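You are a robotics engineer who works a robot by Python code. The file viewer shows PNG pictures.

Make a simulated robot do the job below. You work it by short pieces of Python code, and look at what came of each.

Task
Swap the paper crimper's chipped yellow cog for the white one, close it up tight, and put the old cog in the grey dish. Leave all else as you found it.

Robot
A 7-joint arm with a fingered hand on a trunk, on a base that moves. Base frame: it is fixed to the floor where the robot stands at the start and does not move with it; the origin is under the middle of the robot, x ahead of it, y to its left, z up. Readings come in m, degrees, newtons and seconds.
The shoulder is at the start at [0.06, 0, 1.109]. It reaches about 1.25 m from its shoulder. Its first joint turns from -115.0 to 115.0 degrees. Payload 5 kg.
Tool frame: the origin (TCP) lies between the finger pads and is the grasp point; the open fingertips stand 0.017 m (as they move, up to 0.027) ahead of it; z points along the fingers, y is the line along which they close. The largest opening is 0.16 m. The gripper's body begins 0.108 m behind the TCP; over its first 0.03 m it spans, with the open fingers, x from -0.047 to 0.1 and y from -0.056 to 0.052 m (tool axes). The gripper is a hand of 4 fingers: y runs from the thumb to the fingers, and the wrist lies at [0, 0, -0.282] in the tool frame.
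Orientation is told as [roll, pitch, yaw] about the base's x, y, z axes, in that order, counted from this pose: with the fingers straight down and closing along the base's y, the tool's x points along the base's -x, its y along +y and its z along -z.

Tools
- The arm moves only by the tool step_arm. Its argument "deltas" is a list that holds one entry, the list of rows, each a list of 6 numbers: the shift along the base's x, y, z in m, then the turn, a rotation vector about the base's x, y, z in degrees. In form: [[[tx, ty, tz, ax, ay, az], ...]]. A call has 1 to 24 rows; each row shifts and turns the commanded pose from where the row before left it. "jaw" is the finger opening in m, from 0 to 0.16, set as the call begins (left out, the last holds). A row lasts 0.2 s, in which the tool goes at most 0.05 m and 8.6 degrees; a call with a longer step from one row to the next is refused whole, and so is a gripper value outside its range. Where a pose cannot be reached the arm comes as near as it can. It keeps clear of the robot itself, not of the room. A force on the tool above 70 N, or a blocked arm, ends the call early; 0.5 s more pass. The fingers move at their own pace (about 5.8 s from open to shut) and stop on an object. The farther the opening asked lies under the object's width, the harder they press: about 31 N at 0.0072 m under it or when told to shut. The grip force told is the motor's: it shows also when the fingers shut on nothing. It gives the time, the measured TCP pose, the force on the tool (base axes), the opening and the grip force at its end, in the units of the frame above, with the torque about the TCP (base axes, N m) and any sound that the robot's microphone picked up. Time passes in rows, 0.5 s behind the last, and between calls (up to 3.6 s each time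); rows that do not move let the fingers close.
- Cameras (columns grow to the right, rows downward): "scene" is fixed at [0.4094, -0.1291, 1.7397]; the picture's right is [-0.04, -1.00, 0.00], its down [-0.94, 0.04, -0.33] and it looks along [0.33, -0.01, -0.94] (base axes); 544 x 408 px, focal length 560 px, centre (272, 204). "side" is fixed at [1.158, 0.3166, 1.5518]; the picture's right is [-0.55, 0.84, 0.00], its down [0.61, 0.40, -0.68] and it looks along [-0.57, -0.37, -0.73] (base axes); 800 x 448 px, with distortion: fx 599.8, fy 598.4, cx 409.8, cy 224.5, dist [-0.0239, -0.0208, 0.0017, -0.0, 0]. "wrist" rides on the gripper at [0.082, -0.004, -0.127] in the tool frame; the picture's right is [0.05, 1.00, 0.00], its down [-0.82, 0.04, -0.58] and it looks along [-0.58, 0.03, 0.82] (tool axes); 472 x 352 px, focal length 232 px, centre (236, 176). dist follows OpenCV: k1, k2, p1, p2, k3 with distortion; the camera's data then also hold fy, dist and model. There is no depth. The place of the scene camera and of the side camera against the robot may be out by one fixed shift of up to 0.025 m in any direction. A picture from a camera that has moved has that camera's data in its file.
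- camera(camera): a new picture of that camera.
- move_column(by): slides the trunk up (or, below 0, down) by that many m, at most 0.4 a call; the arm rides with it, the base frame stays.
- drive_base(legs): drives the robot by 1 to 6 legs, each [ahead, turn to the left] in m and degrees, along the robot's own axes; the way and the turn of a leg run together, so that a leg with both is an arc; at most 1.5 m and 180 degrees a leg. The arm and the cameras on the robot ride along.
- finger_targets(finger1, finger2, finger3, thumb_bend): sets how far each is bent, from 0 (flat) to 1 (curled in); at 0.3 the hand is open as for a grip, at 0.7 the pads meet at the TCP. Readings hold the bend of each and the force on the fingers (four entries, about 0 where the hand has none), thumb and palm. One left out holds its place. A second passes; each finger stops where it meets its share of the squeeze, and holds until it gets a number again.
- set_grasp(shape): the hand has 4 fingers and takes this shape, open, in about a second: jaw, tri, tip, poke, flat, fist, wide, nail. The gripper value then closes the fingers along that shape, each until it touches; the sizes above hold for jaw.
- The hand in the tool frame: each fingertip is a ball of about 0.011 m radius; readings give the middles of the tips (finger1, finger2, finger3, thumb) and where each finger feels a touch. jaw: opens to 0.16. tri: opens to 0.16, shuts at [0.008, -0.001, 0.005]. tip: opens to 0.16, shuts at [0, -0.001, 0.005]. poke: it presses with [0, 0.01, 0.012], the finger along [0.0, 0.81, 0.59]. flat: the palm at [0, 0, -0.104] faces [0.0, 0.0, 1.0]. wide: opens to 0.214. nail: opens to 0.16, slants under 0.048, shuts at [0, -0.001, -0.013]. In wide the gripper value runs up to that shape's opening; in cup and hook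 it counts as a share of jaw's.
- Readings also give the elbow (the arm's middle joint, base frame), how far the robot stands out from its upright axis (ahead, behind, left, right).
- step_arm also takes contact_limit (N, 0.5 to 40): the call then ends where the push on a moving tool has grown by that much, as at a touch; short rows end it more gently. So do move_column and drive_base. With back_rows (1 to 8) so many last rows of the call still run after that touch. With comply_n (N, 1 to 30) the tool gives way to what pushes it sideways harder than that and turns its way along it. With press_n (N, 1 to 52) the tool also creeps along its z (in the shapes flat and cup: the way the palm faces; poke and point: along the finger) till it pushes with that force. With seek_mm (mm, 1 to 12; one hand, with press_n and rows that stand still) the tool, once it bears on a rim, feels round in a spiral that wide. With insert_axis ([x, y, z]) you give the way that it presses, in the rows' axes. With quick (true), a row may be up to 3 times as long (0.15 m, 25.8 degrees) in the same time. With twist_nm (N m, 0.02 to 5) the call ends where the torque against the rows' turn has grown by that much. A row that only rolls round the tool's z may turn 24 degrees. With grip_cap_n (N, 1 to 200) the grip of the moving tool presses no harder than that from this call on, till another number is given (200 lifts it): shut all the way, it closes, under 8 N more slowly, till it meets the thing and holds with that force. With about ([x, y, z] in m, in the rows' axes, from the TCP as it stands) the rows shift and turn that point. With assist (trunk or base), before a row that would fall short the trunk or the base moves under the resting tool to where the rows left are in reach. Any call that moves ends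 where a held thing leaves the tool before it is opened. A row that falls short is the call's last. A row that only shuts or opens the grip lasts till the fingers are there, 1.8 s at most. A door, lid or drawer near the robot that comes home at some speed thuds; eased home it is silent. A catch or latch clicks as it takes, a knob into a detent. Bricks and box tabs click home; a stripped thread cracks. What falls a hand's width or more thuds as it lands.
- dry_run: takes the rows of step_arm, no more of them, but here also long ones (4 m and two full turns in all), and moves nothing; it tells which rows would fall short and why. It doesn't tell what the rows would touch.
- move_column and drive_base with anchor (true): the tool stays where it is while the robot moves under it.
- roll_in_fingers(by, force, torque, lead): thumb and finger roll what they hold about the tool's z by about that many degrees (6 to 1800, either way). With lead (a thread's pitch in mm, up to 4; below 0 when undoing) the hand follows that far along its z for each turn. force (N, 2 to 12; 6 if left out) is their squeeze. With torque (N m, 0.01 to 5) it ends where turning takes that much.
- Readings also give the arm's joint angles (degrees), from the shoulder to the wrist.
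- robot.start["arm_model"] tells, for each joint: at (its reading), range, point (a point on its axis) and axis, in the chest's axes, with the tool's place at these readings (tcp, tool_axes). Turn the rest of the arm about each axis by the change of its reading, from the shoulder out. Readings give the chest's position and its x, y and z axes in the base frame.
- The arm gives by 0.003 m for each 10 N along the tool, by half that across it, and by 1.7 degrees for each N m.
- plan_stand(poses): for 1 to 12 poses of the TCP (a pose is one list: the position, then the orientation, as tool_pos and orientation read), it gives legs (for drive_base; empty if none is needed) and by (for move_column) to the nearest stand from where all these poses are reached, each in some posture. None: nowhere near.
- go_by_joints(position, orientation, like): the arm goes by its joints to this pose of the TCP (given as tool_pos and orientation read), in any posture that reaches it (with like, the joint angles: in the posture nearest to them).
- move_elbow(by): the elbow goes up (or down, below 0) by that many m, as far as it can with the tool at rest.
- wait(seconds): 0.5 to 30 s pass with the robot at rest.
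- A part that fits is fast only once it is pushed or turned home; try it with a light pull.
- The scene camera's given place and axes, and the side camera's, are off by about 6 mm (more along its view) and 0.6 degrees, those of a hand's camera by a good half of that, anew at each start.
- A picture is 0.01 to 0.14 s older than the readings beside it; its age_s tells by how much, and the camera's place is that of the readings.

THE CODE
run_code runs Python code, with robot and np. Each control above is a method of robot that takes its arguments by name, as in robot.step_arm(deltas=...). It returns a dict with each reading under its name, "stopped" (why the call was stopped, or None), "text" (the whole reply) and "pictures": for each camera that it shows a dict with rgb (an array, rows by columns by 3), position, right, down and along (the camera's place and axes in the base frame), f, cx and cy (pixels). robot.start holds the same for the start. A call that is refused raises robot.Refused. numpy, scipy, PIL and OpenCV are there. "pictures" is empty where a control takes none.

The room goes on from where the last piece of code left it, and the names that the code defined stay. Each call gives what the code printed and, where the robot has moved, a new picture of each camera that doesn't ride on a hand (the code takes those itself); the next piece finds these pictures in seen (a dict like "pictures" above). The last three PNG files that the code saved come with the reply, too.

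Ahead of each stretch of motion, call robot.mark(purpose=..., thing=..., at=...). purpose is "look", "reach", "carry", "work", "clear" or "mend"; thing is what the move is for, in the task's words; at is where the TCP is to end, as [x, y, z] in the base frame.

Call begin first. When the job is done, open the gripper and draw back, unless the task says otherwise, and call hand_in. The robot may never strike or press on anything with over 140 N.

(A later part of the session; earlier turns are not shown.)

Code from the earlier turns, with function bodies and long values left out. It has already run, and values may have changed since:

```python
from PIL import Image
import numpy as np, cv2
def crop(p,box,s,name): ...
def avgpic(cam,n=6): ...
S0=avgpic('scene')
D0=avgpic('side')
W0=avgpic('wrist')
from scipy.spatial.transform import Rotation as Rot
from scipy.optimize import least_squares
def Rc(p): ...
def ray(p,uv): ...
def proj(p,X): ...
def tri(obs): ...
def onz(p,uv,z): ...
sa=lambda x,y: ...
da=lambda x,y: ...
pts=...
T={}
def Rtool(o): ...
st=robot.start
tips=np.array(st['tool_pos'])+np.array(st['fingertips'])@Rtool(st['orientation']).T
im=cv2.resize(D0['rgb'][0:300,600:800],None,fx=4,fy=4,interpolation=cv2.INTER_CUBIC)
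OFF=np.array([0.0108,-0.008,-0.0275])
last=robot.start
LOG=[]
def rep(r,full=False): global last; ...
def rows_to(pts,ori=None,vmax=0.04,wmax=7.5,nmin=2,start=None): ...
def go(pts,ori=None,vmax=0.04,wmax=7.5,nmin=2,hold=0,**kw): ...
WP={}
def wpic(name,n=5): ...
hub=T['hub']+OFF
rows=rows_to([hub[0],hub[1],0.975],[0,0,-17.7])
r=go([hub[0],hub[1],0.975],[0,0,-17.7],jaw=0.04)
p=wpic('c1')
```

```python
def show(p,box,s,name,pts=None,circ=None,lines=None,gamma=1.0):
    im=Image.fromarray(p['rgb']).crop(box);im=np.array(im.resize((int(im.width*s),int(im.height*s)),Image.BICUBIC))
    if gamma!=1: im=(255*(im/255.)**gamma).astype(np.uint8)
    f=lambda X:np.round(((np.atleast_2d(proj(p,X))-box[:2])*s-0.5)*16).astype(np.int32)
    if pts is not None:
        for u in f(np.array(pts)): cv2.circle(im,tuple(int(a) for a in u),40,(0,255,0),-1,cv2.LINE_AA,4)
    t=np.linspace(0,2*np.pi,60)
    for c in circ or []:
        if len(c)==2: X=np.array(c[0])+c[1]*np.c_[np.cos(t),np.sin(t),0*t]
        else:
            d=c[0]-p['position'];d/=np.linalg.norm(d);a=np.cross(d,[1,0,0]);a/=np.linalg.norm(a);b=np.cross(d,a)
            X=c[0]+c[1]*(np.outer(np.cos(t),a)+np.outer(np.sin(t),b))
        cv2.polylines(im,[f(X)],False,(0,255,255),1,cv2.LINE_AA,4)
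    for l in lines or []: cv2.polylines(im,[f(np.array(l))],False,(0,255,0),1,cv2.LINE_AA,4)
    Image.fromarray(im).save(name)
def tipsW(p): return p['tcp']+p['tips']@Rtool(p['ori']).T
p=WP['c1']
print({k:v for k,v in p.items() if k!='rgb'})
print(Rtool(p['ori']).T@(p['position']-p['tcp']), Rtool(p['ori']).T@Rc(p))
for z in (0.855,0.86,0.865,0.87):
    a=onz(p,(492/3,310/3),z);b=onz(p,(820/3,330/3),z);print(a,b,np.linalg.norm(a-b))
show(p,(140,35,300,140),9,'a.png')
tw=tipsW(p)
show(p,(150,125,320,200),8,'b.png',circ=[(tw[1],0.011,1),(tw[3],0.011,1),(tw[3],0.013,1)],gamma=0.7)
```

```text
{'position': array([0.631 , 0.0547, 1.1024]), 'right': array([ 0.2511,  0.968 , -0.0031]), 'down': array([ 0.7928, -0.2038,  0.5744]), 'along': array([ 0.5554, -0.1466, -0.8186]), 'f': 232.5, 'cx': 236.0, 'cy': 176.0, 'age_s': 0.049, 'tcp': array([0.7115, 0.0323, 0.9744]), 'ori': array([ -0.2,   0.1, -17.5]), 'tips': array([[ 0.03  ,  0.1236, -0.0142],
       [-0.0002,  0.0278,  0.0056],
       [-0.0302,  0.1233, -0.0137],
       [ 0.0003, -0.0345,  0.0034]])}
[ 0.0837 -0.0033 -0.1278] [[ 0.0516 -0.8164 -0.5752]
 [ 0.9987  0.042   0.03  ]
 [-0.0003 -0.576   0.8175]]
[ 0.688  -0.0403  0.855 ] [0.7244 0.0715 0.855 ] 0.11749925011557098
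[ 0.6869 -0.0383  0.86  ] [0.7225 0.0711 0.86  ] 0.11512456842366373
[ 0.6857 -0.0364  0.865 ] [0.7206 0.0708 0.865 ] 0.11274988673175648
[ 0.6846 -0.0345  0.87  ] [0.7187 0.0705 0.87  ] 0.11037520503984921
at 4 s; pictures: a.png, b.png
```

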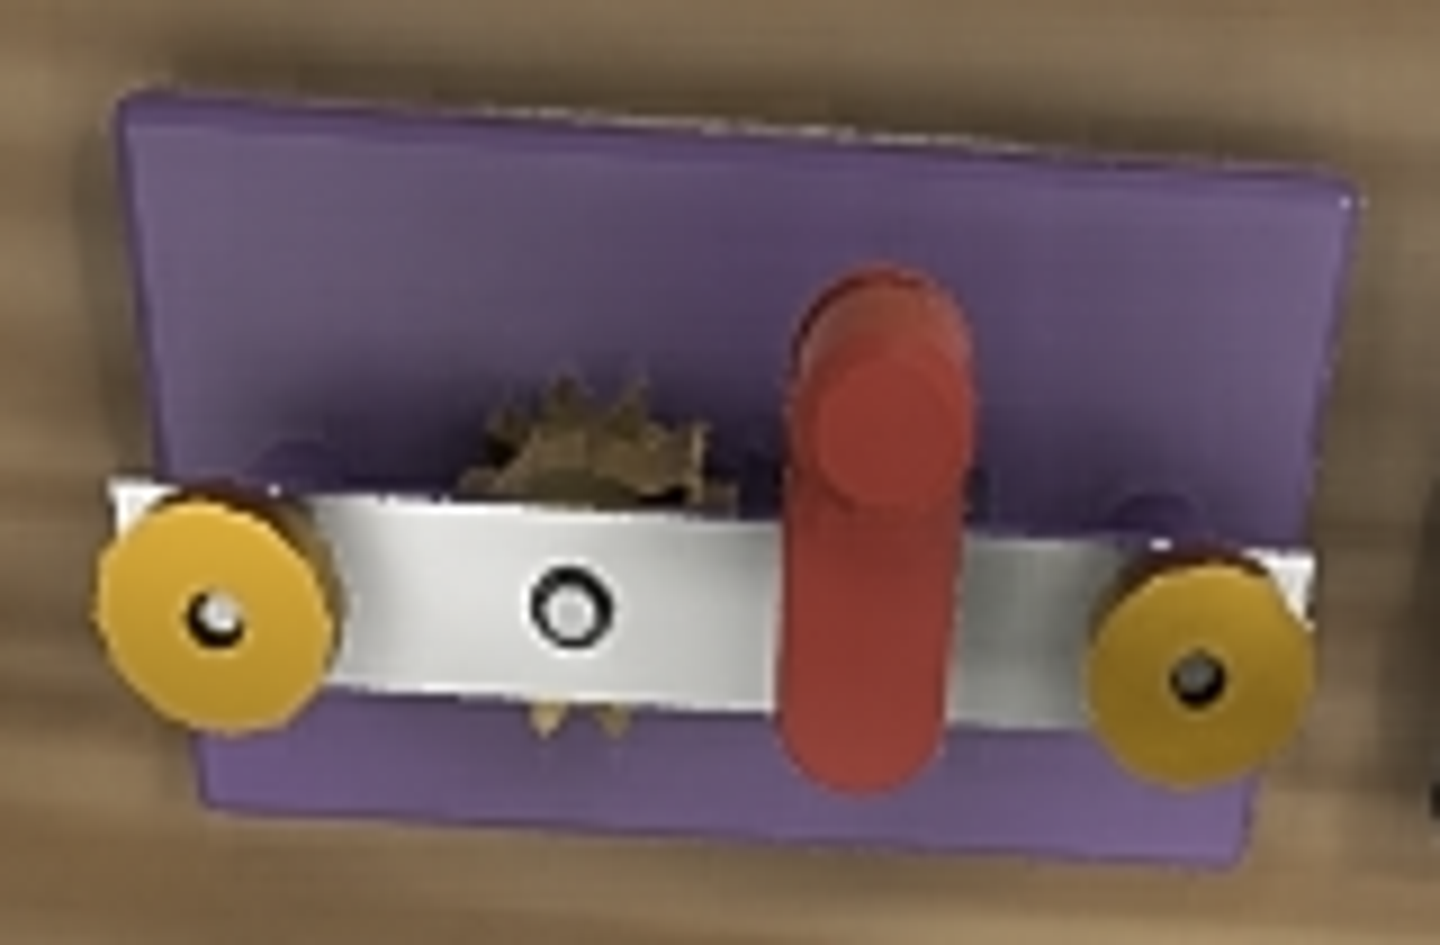

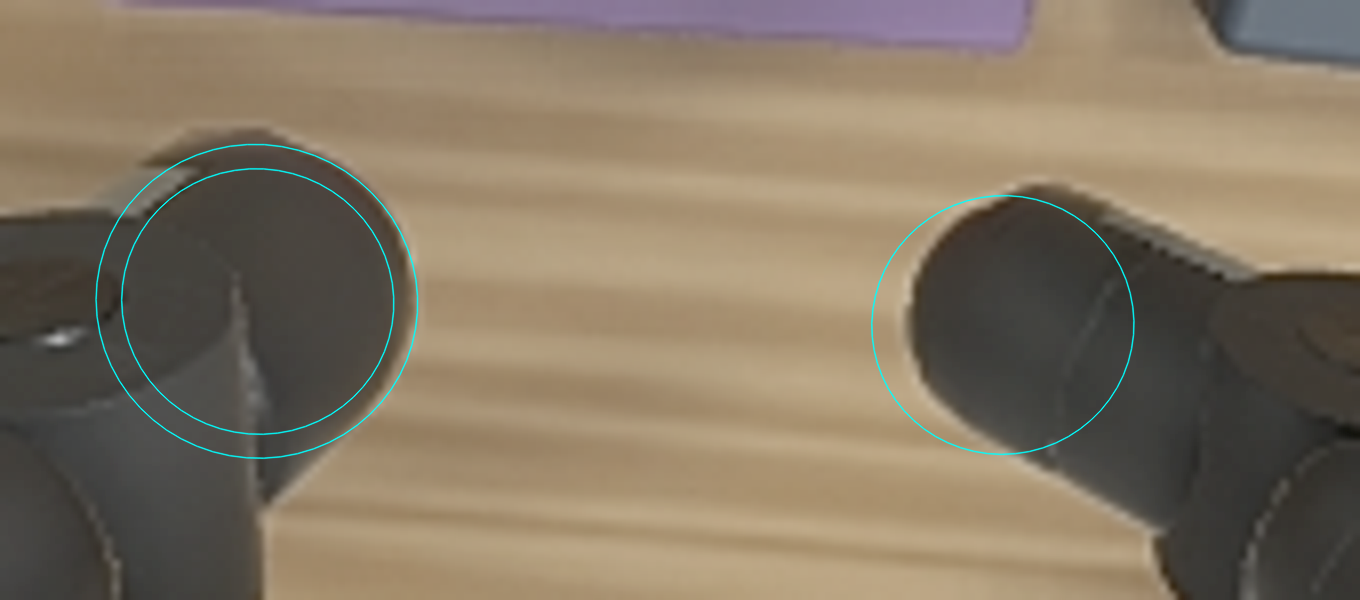

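```python
for i in range(3):
    r=robot.camera(camera='wrist');q=r['pictures']['wrist'];print(r.keys(),q['position'],q['right'],q['along'],q['age_s'])
print(robot.dry_run(deltas=[[[0,0,0,0,0,0]]]))
print([m for m in dir(robot) if not m.startswith('_')])
q=wpic('c1b');print(np.abs(q['rgb'].astype(float)-WP['c1']['rgb']).mean())
print(cv2.phaseCorrelate(q['rgb'][35:140,140:300].mean(2),WP['c1']['rgb'][35:140,140:300].mean(2)))
print(repr(float(q['position'][0])),last['tool_pos'])
```

```text
dict_keys(['stopped', 'text', 'taken', 'pictures']) [0.631  0.0547 1.1024] [ 0.2511  0.968  -0.0031] [ 0.5554 -0.1466 -0.8186] 0.049
dict_keys(['stopped', 'text', 'taken', 'pictures']) [0.631  0.0547 1.1024] [ 0.2511  0.968  -0.0031] [ 0.5554 -0.1466 -0.8186] 0.049
dict_keys(['stopped', 'text', 'taken', 'pictures']) [0.631  0.0547 1.1024] [ 0.2511  0.968  -0.0031] [ 0.5554 -0.1466 -0.8186] 0.049
{'stopped': None, 'text': 'every row is in reach\nfingertips at the last pose, as now bent (base frame): [[0.718, 0.16, 0.989], [0.718, 0.06, 0.969], [0.776, 0.142, 0.989], [0.699, 0.0, 0.971]]', 'every row is in reach': '', 'fingertips at the last pose, as now bent (base frame)': [[0.718, 0.16, 0.989], [0.718, 0.06, 0.969], [0.776, 0.142, 0.989], [0.699, 0.0, 0.971]], 'pictures': {}}
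['Refused', 'start']
2.6965684386235234
((0.006794652244707322, -0.0017149704811032507), 1.0005996131133164)
0.631 [0.7115, 0.0323, 0.9744]
at 4 s; pictures: scene, side
```

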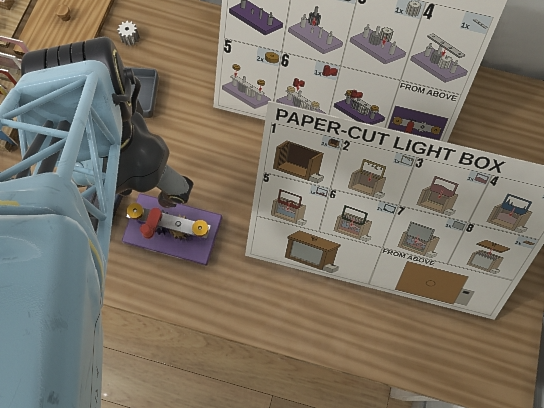

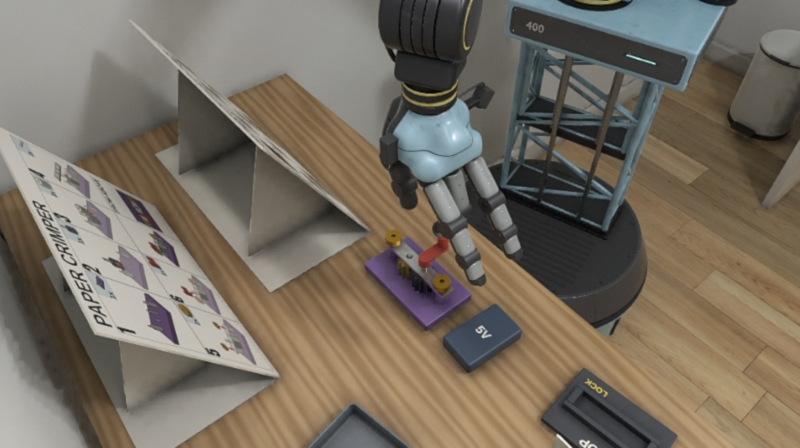

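```python
CAMT=np.array([0.082,-0.004,-0.127]); CAMR=(Rot.from_matrix([Rtool(WP['c1']['ori']).T@Rc(WP['c1']),Rtool(robot.start['orientation']).T@Rc(W0)]).mean()).as_matrix()
def camtool(p):
    R=Rc(p)@CAMR.T; return p['position']-R@CAMT,R
def ori_of(R): return Rot.from_matrix(R@np.diag([-1,1,-1.])).as_euler('xyz',degrees=True)
CMD={'p':np.array([hub[0],hub[1],0.975]),'o':np.array([0,0,-17.7])}
def rows_to(pts,ori=None,vmax=0.04,wmax=7.5,nmin=2):
    pts=np.vstack([CMD['p'],np.atleast_2d(np.array(pts,float))])
    if len(pts)>2:
        q=[pts[0]]
        for i in range(1,len(pts)-1):
            a,b,c=pts[i-1:i+2];la,lc=np.linalg.norm(a-b),np.linalg.norm(c-b);rr=min(0.025,la*0.4,lc*0.4)
            A=b+(a-b)/la*rr;C=b+(c-b)/lc*rr
            q+=[(1-t)**2*A+2*t*(1-t)*b+t*t*C for t in np.linspace(0,1,8)]
        pts=np.array(q+[pts[-1]])
    s=np.r_[0,np.cumsum(np.linalg.norm(np.diff(pts,axis=0),axis=1))];L=s[-1]
    rv=np.zeros(3) if ori is None else Rot.from_matrix(Rtool(ori)@Rtool(CMD['o']).T).as_rotvec(degrees=True)
    for n in range(nmin,25):
        k=np.arange(n)+0.5;w=np.minimum(1,np.minimum(k,n-k)/2.0);w/=w.sum()
        if w.max()*L<=vmax and w.max()*np.linalg.norm(rv)<=wmax:break
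    u=np.r_[0,np.cumsum(w)]
    Pp=np.array([np.interp(u*L,s,pts[:,i]) for i in range(3)]).T
    return np.c_[np.diff(Pp,axis=0),np.outer(w,rv)].tolist()
def now():
    t,R=camtool(robot.camera(camera='wrist')['pictures']['wrist']);return t,ori_of(R)
def sync():
    CMD['p'],CMD['o']=now()
def go(pts,ori=None,vmax=0.04,wmax=7.5,nmin=2,hold=0,**kw):
    rows=rows_to(pts,ori,vmax,wmax,nmin)+[[0]*6]*hold
    r=rep(robot.step_arm(deltas=[rows],**kw))
    CMD['p']=np.atleast_2d(np.array(pts,float))[-1].copy()
    if ori is not None: CMD['o']=np.array(ori,float)
    t,o=now();print('  cmd',CMD['p'],CMD['o'],'cam',t,o.round(2),'stopped',r['stopped'])
    if r['stopped'] or 'press_n' in kw or 'comply_n' in kw: sync()
    return r
print(camtool(WP['c1'])[0],ori_of(camtool(WP['c1'])[1]),camtool(W0)[0],ori_of(camtool(W0)[1]))
go([0.7062,0.0345,0.92],jaw=0.032)
p=wpic('c2');show(p,(0,0,472,352),3,'a.png');show(p,(120,40,330,180),7,'b.png')
```

```text
[0.7101 0.0337 0.9752] [ -0.139    0.1283 -17.4706] [0.5364 0.3493 0.9923] [ 0.0391 -0.0282 -0.0295]
time_s: 4.6 | tool_pos: [0.7068, 0.0342, 0.9199] | orientation: [-0.2, 0.1, -17.5] | contact_force: [0.2, -0.9, 0.2] | ft_torque: [-0.02, -0.02, 0.02] | gripper_width: 0.0316 | grip_force: 0.1 | finger forces: [0.0, 0.0, 0.0, 0.1, 0.1, 0.1] | fingertips: [[0.03, 0.1236, -0.0142], [0.0007, 0.0232, 0.0048], [-0.0302, 0.1233, -0.0137], [-0.0012, -0.0286, 0.0025]] | joints allow a turn about the tool's z of: [290.0, -150.0]
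  cmd [0.7062 0.0345 0.92  ] [  0.    0.  -17.7] cam [0.7072 0.0351 0.9223] [ -0.33   0.01 -17.55] stopped None
at 5 s; pictures: scene, side, a.png, b.png
```

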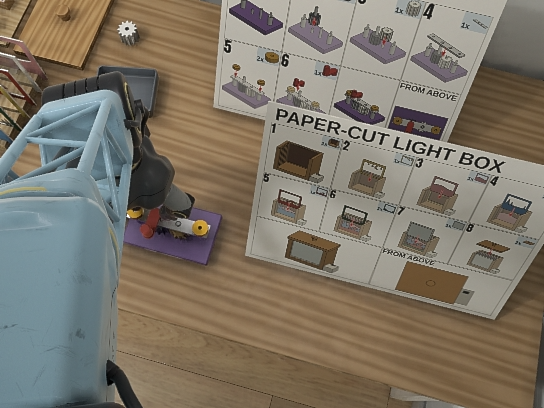

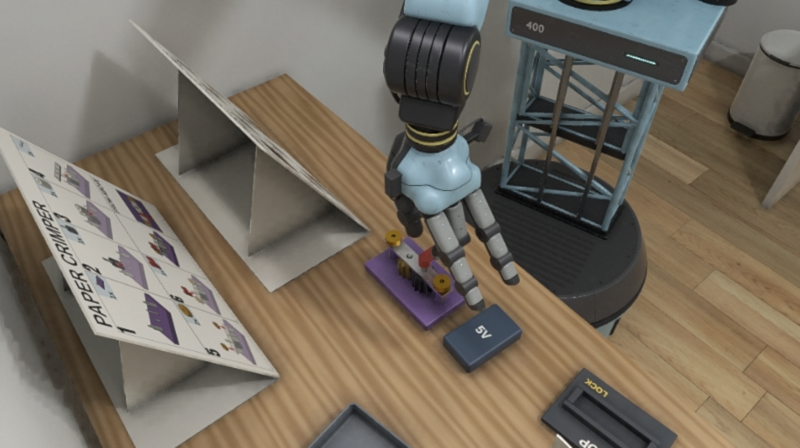

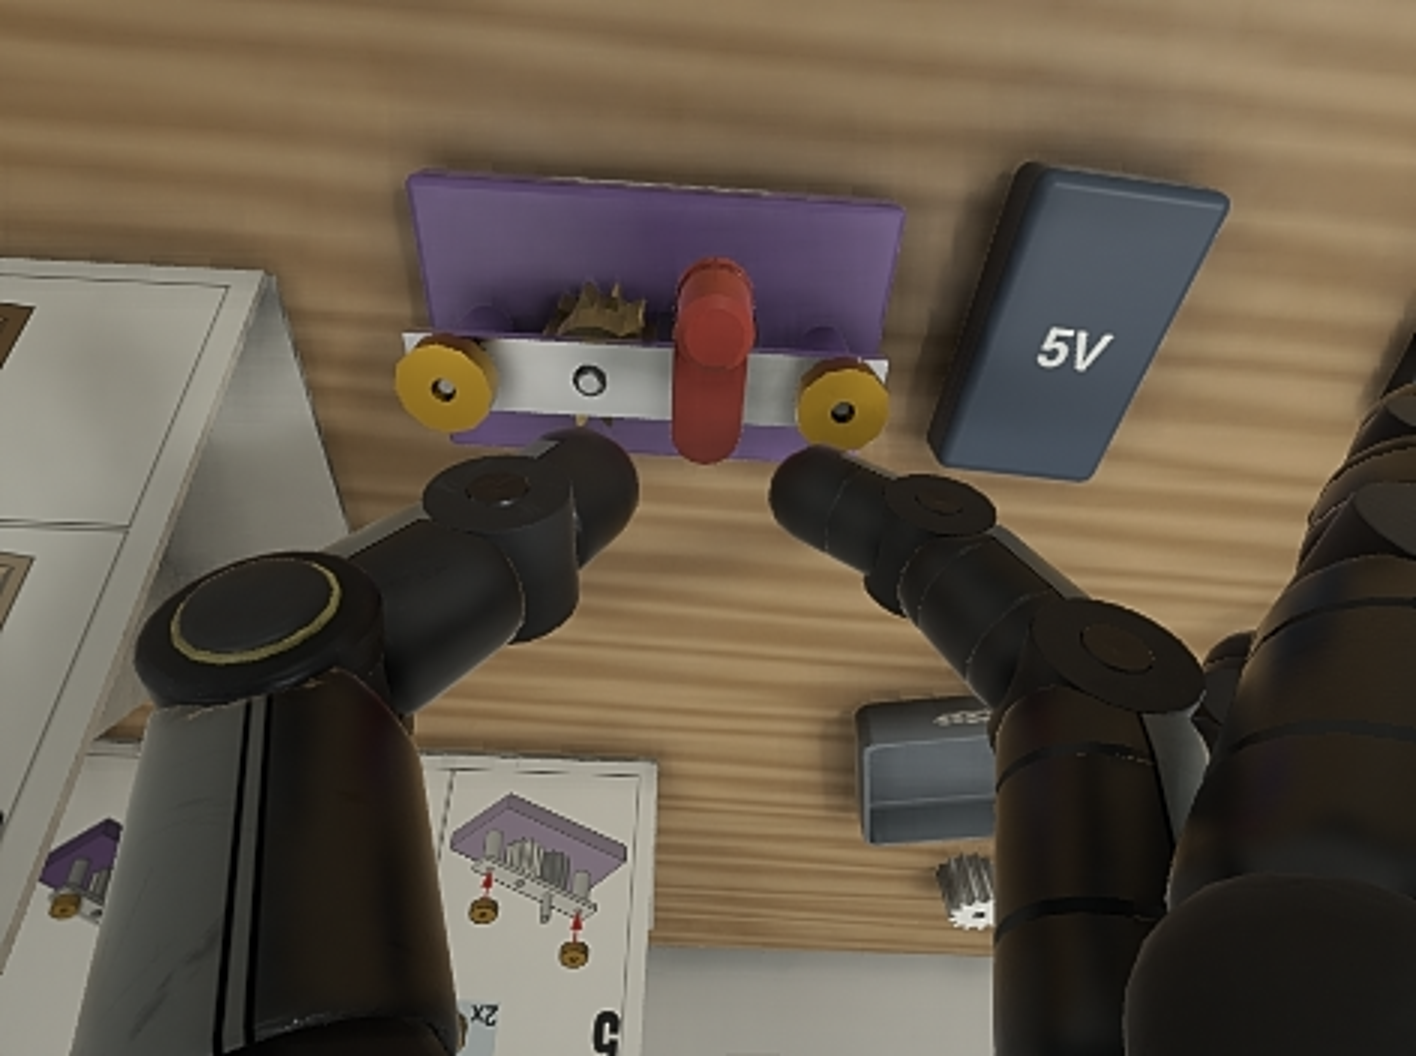

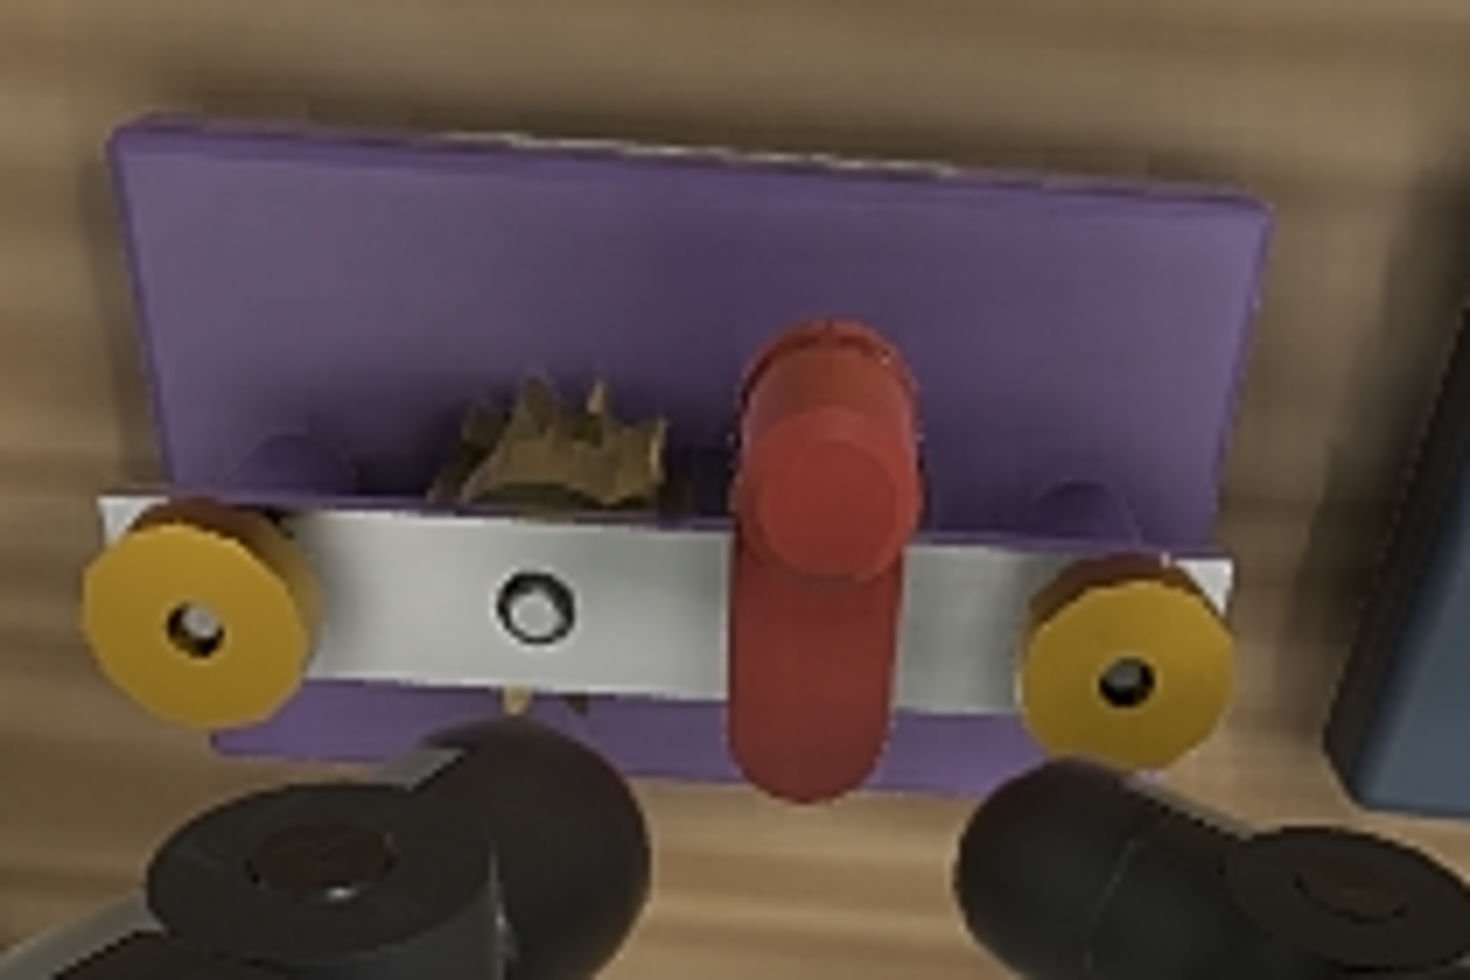

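```python
from scipy.ndimage import map_coordinates, gaussian_filter
WP['c1']['cmd']=(np.array([hub[0],hub[1],0.975]),np.array([0,0,-17.7]));WP['c2']['cmd']=(CMD['p'].copy(),CMD['o'].copy())
def wpic(name,n=6):
    p=avgpic('wrist',n);p['tcp']=np.array(last['tool_pos']);p['ori']=np.array(last['orientation']);p['tips']=np.array(last['fingertips']);p['cmd']=(CMD['p'].copy(),CMD['o'].copy());WP[name]=p;return p
def setpose(p,pos,R):
    q=dict(p);q['position']=np.array(pos);q['right'],q['down'],q['along']=R.T;return q
def pert(p,d): return setpose(p,p['position']+d[:3],Rot.from_rotvec(d[3:]).as_matrix()@Rc(p))
def Rz(a): return Rot.from_euler('z',a,degrees=True).as_matrix()
M=dict(x=0.701,y=0.0183,z=0.823,yaw=-18.0,bx=0.0435,by=0.0735,zP=0.038,px=0.011,py=0.067,s=0.0545,rn=0.013,zN=0.0485,g=0.0165,zC=0.064,rc=0.009,zK=0.087,kx=-0.034,ky=0.0165,rk=0.007,rh=0.0048)
def L2W(M,X): return np.array(X)@Rz(M['yaw']).T+[M['x'],M['y'],M['z']]
def W2L(M,X): return (np.array(X)-[M['x'],M['y'],M['z']])@Rz(M['yaw'])
def mpts(M): return dict(nutL=[0,M['s'],M['zN']],nutR=[0,-M['s'],M['zN']],pin=[0,-M['g'],M['zP']],knob=[M['kx'],M['ky'],M['zK']],hub=[0,M['g'],M['zC']],
  bFL=[M['bx'],M['by'],0],bFR=[M['bx'],-M['by'],0],bNR=[-M['bx'],-M['by'],0],bNL=[-M['bx'],M['by'],0],pNR=[-M['px'],-M['py'],M['zP']],pNL=[-M['px'],M['py'],M['zP']])
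f1=lambda x,y:np.array([140+x/9,35+y/9]);f2=lambda x,y:np.array([120+x/7,40+y/7])
obs=[(S0,{k:sa(*v[0]) for k,v in pts.items()}),(D0,{k:da(*v[1]) for k,v in pts.items()}),
(WP['c1'],dict(nutR=f1(215,619),nutL=f1(1198,679),pin=f1(571,607),knob=f1(893,427),hub=f1(862,715),bNR=f1(122,118),bNL=f1(1350,200),bFL=f1(1240,865),bFR=f1(203,807),pNR=f1(108,481),pNL=f1(1314,556))),
(WP['c2'],dict(nutR=f2(195,630),nutL=f2(1127,683),pin=f2(536,608),knob=f2(834,495),hub=f2(810,728),bNR=f2(112,150),bNL=f2(1265,222),bFR=f2(214,753),pNR=f2(99,495),pNL=f2(1233,562)))]
keys=[k for k in M if k not in('rn','rc','rk','rh')]
def best_tool(p):
    t,R=camtool(p);return (t+p['tcp']+p['cmd'][0])/3,Rot.from_matrix([R,Rtool(p['ori'])]).mean().as_matrix()
def nomcam(p):
    t,R=best_tool(p);return setpose(p,t+R@CAMT,R@CAMR)
base=[S0,D0,nomcam(WP['c1']),nomcam(WP['c2'])]
def unpack(x):
    m=dict(M);m.update(zip(keys,x[:len(keys)]));d=x[len(keys):-3].reshape(-1,6);sh=x[-3:]
    return m,[pert(b,dd+np.r_[sh*(i<2),0,0,0]) for i,(b,dd) in enumerate(zip(base,d))],d,sh
def res(x):
    m,cams,d,sh=unpack(x);mp=mpts(m);out=[]
    for c,(p,o) in zip(cams,obs):
        for k,uv in o.items(): out+=list((proj(c,L2W(m,mp[k]))-uv)/(0.6 if k[0]=='b' else 0.25))
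    for i in range(4): out+=list(d[i]/(np.r_[[0.006]*3,[0.008]*3] if i<2 else np.r_[[0.0005]*3,[0.001]*3]))
    return np.r_[out,sh/0.02]
x0=np.r_[[M[k] for k in keys],np.zeros(24),0.008,-0.008,-0.018]
so=least_squares(res,x0,x_scale=np.abs(x0)*0+0.001)
M,cams,d,sh=unpack(so.x);print(so.cost,{k:round(float(v),4) for k,v in M.items()},d,sh)
for k,v in mpts(M).items():print(k,L2W(M,v))
def rect(M,a,b,z): return L2W(M,[[a,b,z],[a,-b,z],[-a,-b,z],[-a,b,z],[a,b,z]])
def ov(c,box,s,name,extra=[],gamma=1):
    mp={k:L2W(M,v) for k,v in mpts(M).items()}
    show(c,box,s,name,circ=[(mp['nutL'],M['rn']),(mp['nutR'],M['rn']),(mp['pin'],M['rh']),(mp['hub'],M['rc']),(mp['knob'],M['rk'])]+extra,lines=[rect(M,M['bx'],M['by'],0),rect(M,M['px'],M['py'],M['zP'])],gamma=gamma)
ov(cams[3],(120,40,330,180),7,'a.png',[(L2W(M,[0,-M['g'],0]),0.019),(L2W(M,[0,-M['g'],0.03]),0.019)])
ov(cams[1],(350,210,490,340),9,'b.png',[(L2W(M,[0,M['g'],M['zC']-0.014]),0.008),(L2W(M,[0,M['g'],M['zP']]),0.005),(L2W(M,[0,-M['g'],0]),0.019)])
```

```text
28.979654675365516 {'x': 0.7024, 'y': 0.0174, 'z': 0.8216, 'yaw': -17.9723, 'bx': 0.0431, 'by': 0.0737, 'zP': 0.037, 'px': 0.0112, 'py': 0.0683, 's': 0.055, 'rn': 0.013, 'zN': 0.0488, 'g': 0.0169, 'zC': 0.0651, 'rc': 0.009, 'zK': 0.0876, 'kx': -0.0342, 'ky': 0.0176, 'rk': 0.007, 'rh': 0.0048} [[-0.0024 -0.     -0.0007 -0.0065  0.0005 -0.0041]
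 [ 0.0032 -0.0002 -0.0002 -0.0061 -0.0058 -0.0057]
 [ 0.0001  0.0001 -0.0002  0.0005 -0.0003  0.0004]
 [-0.0001 -0.0001  0.0002  0.0004  0.0003 -0.0002]] [ 0.0093 -0.0032 -0.0108]
nutL [0.7194 0.0698 0.8704]
nutR [ 0.6854 -0.0349  0.8704]
pin [0.6971 0.0013 0.8587]
knob [0.6753 0.0447 0.9092]
hub [0.7076 0.0335 0.8867]
bFL [0.7661 0.0742 0.8216]
bFR [ 0.7206 -0.066   0.8216]
bNR [ 0.6387 -0.0394  0.8216]
bNL [0.6841 0.1008 0.8216]
pNR [ 0.6706 -0.044   0.8587]
pNL [0.7127 0.0858 0.8587]
at 5 s; pictures: a.png, b.png
```

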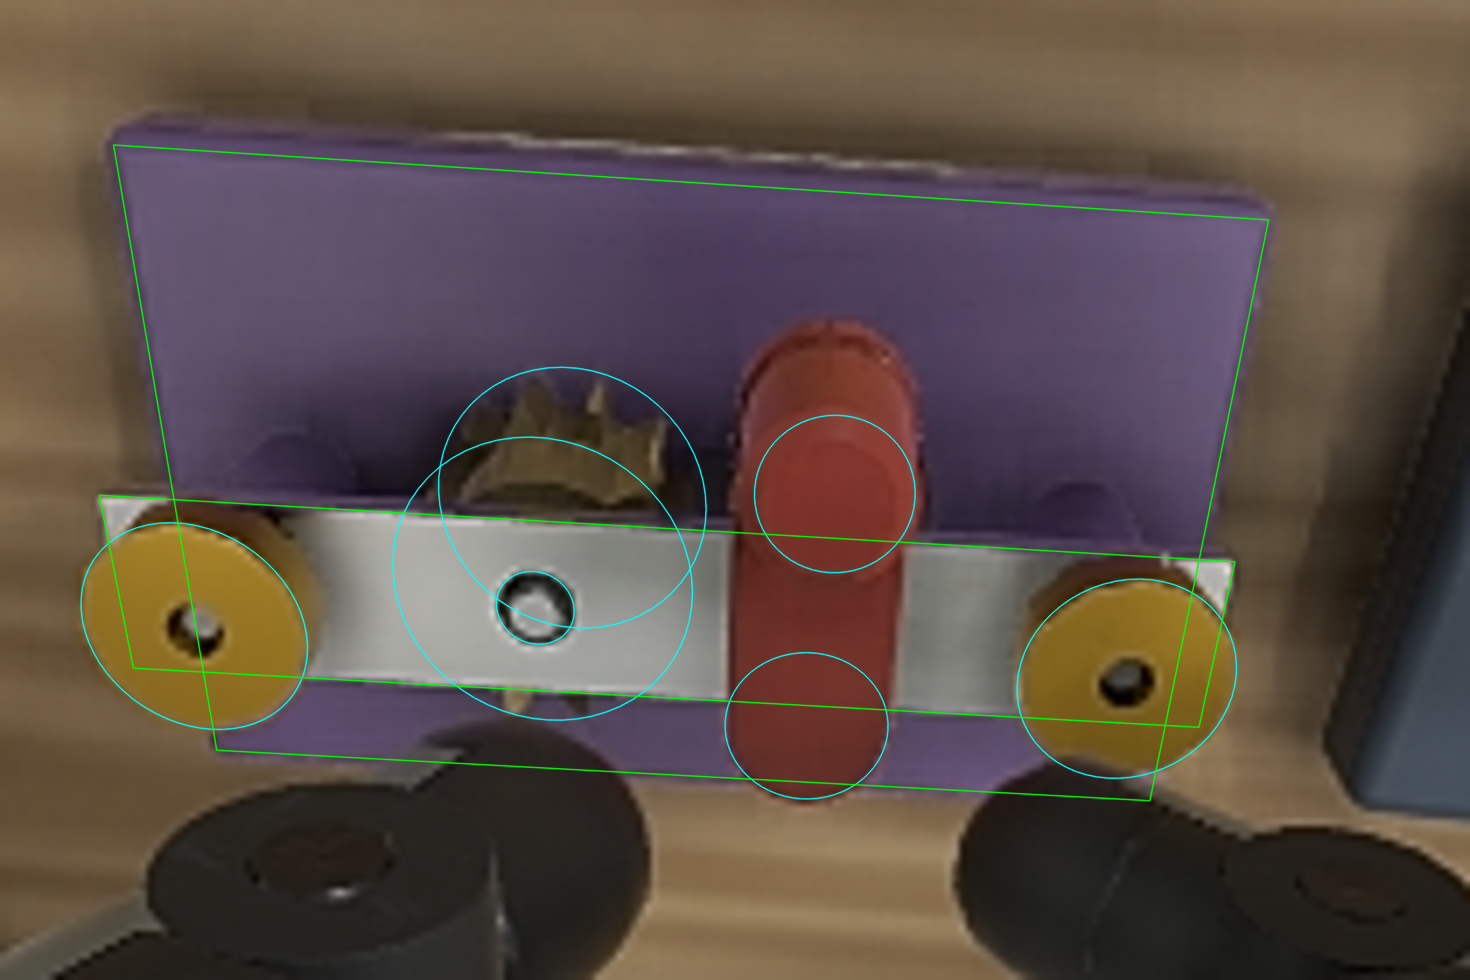

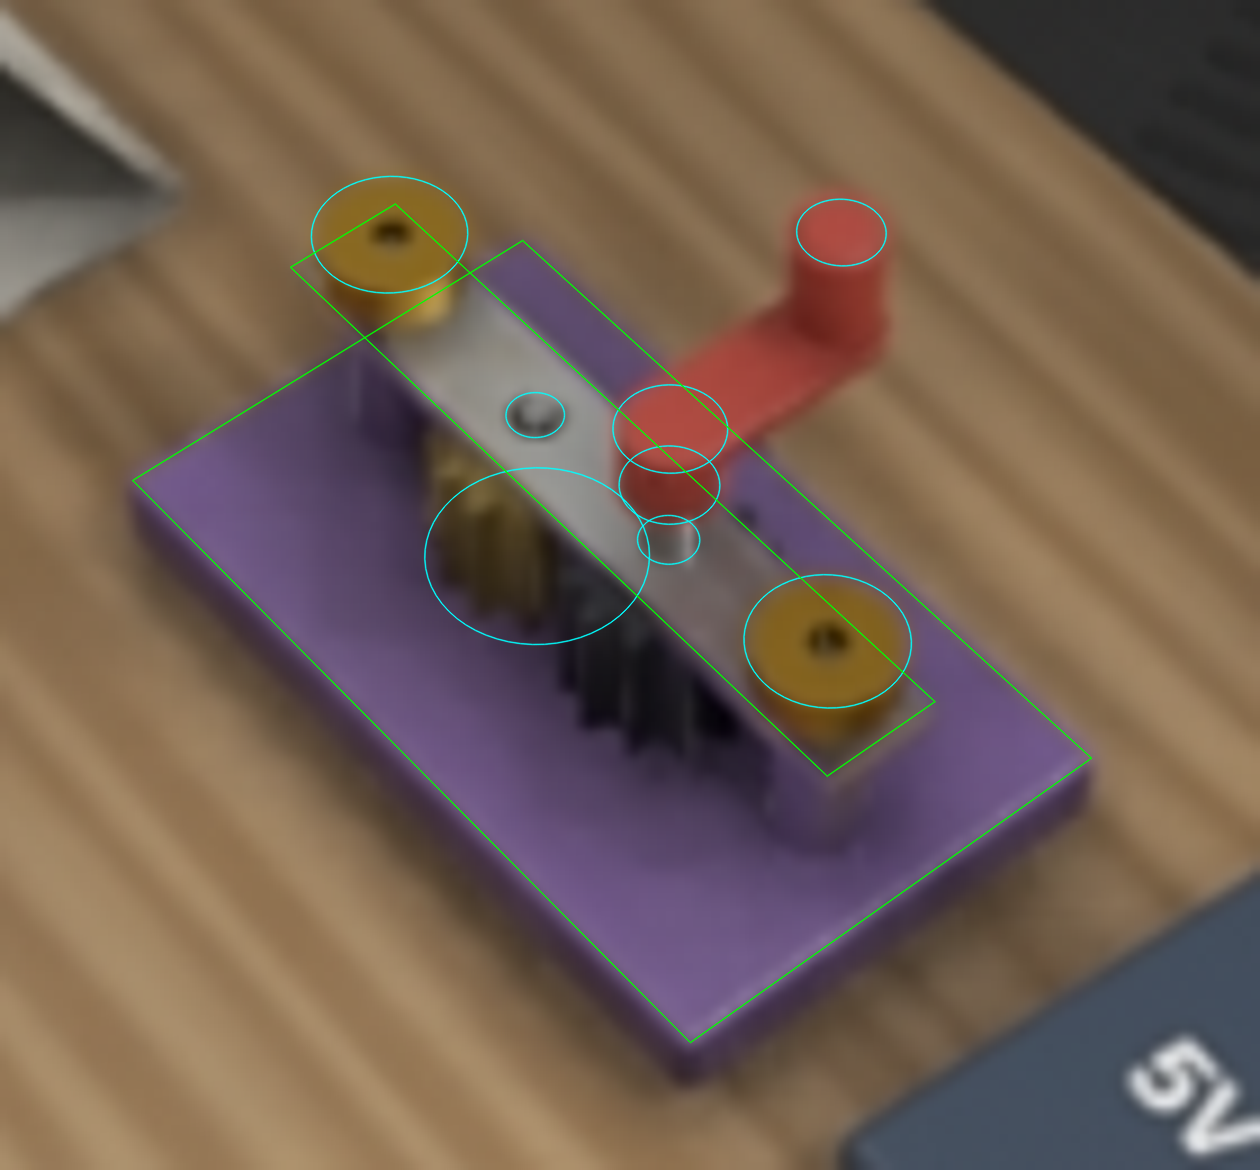

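```python
SC,DC=cams[0],cams[1]
def toolcam(p,d=np.zeros(6)): return pert(setpose(p,CAMT,CAMR),d)
tp=np.array([[0.03,0.091,0.006],[0,0.091,0.006],[-0.03,0.091,0.006],[0,-0.093,0.004]])
c=toolcam(W0)
show(c,(50,125,130,190),10,'a.png',circ=[(tp[3],0.013,1)],gamma=0.6)
show(c,(330,95,460,230),8,'b.png',circ=[(t,0.011,1) for t in tp[:3]],gamma=0.6)
c=toolcam(WP['c2'])
show(c,(150,125,320,200),8,'c.png',circ=[(np.array([0,0.027,0.006]),0.011,1),(np.array([0,-0.029,0.004]),0.013,1)],gamma=0.6)
```

```text
at 5 s; pictures: a.png, b.png, c.png
```

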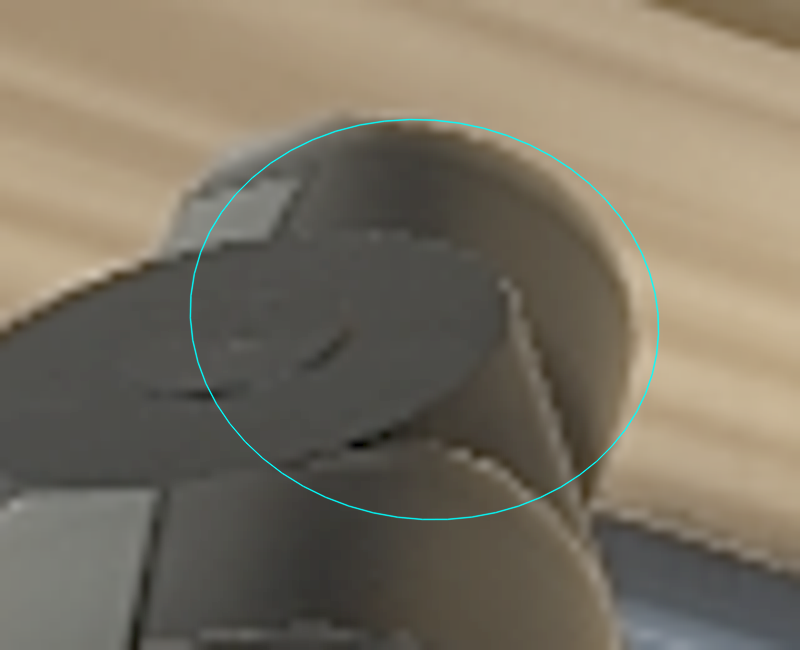

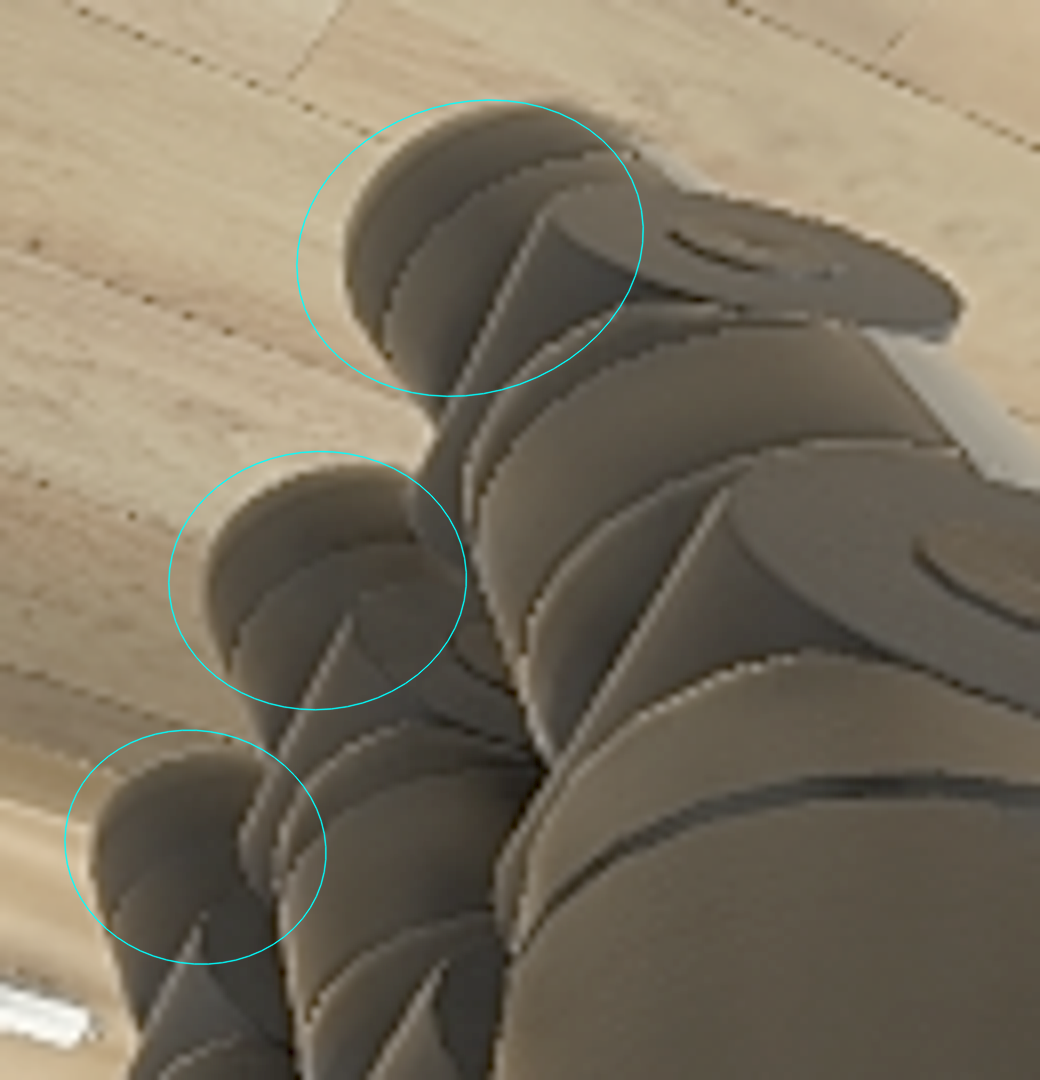

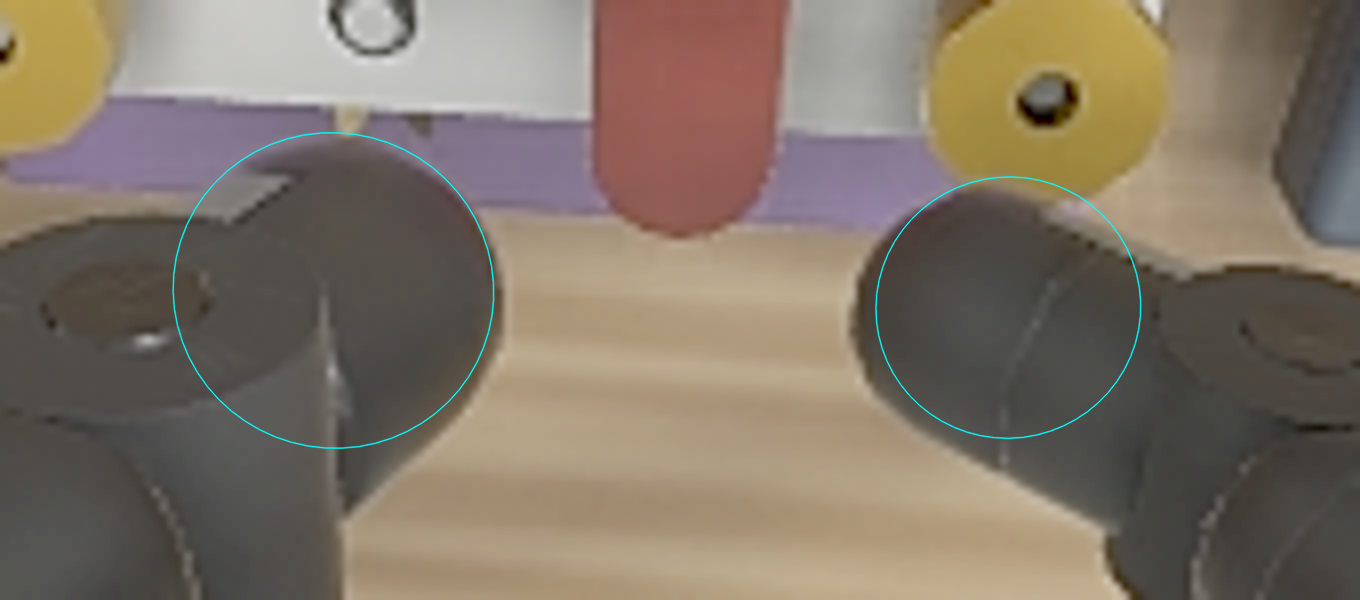

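```python
sil=[(3,0.013,[(50+x/10,125+y/10) for x,y in [(635,330),(600,215),(510,148),(420,124),(610,450)]])]
for i,l in enumerate([[(344,255),(370,175),(440,120),(365,330)],[(205,585),(230,515),(290,474),(220,655)],[(90,858),(110,797),(165,758),(105,925)]]):
    sil.append((i,0.011,[(330+x/8,95+y/8) for x,y in l]))
def silres(d):
    c=toolcam(W0,d);out=[]
    for i,rr,l in sil:
        for uv in l:
            o,dd=ray(c,uv);out.append((np.linalg.norm(np.cross(tp[i]-o,dd))-rr)/0.0008)
    return np.r_[out,d/np.r_[[0.004]*3,[0.005]*3]]
so=least_squares(silres,np.zeros(6));DM=so.x;print(DM,so.fun)
def nomcam(p):
    t,R=best_tool(p);c=toolcam(p,DM);return setpose(p,t+R@c['position'],R@Rc(c))
base=[S0,D0,nomcam(WP['c1']),nomcam(WP['c2'])]
so=least_squares(res,x0,x_scale=np.abs(x0)*0+0.001)
M,cams,d,sh=unpack(so.x);print(so.cost,{k:round(float(v),4) for k,v in M.items()},d,sh)
for k,v in mpts(M).items():print(k,L2W(M,v))
SC,DC=cams[0],cams[1]
q=dict(DC);q['rgb']=avgpic('side')['rgb']
tw=tipsW(WP['c2'])
show(q,(380,190,540,330),8,'a.png',circ=[(t,0.011,1) for t in tw])
q['rgb']=D0['rgb']
show(q,(610,160,800,300),7,'b.png',circ=[(t,0.011,1) for t in np.array(st['tool_pos'])+tp@Rtool([0,0,0]).T])
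```

```text
[-0.0015 -0.0008  0.0038  0.0009  0.0002 -0.0007] [-0.4891  0.2463  0.1014  0.0285  0.5262 -0.4466  0.2635  0.2147 -0.7964
 -0.2404  0.1791 -0.0613 -0.0564  0.2702  0.1397 -0.3485  0.9293 -0.3871
 -0.1899  0.9532  0.1821  0.0472 -0.1444]
29.77426786229667 {'x': 0.7036, 'y': 0.0161, 'z': 0.8177, 'yaw': -17.9174, 'bx': 0.0431, 'by': 0.0738, 'zP': 0.0371, 'px': 0.0112, 'py': 0.0683, 's': 0.0551, 'rn': 0.013, 'zN': 0.0489, 'g': 0.017, 'zC': 0.0651, 'rc': 0.009, 'zK': 0.0877, 'kx': -0.0342, 'ky': 0.0177, 'rk': 0.007, 'rh': 0.0048} [[-0.0023 -0.0003 -0.0008 -0.007   0.0007 -0.0035]
 [ 0.0032 -0.0001 -0.0004 -0.0061 -0.0061 -0.0051]
 [ 0.0001  0.0001 -0.0002  0.0006 -0.0003  0.0004]
 [-0.0001 -0.0001  0.0002  0.0004  0.0003 -0.0003]] [ 0.0104 -0.0042 -0.0138]
nutL [0.7205 0.0685 0.8665]
nutR [ 0.6866 -0.0363  0.8665]
pin [ 0.6983 -0.0001  0.8548]
knob [0.6765 0.0435 0.9053]
hub [0.7088 0.0322 0.8828]
bFL [0.7673 0.073  0.8177]
bFR [ 0.7219 -0.0674  0.8177]
bNR [ 0.6399 -0.0408  0.8177]
bNL [0.6852 0.0995 0.8177]
pNR [ 0.6719 -0.0454  0.8548]
pNL [0.7139 0.0845 0.8548]
at 5 s; pictures: a.png, b.png
```

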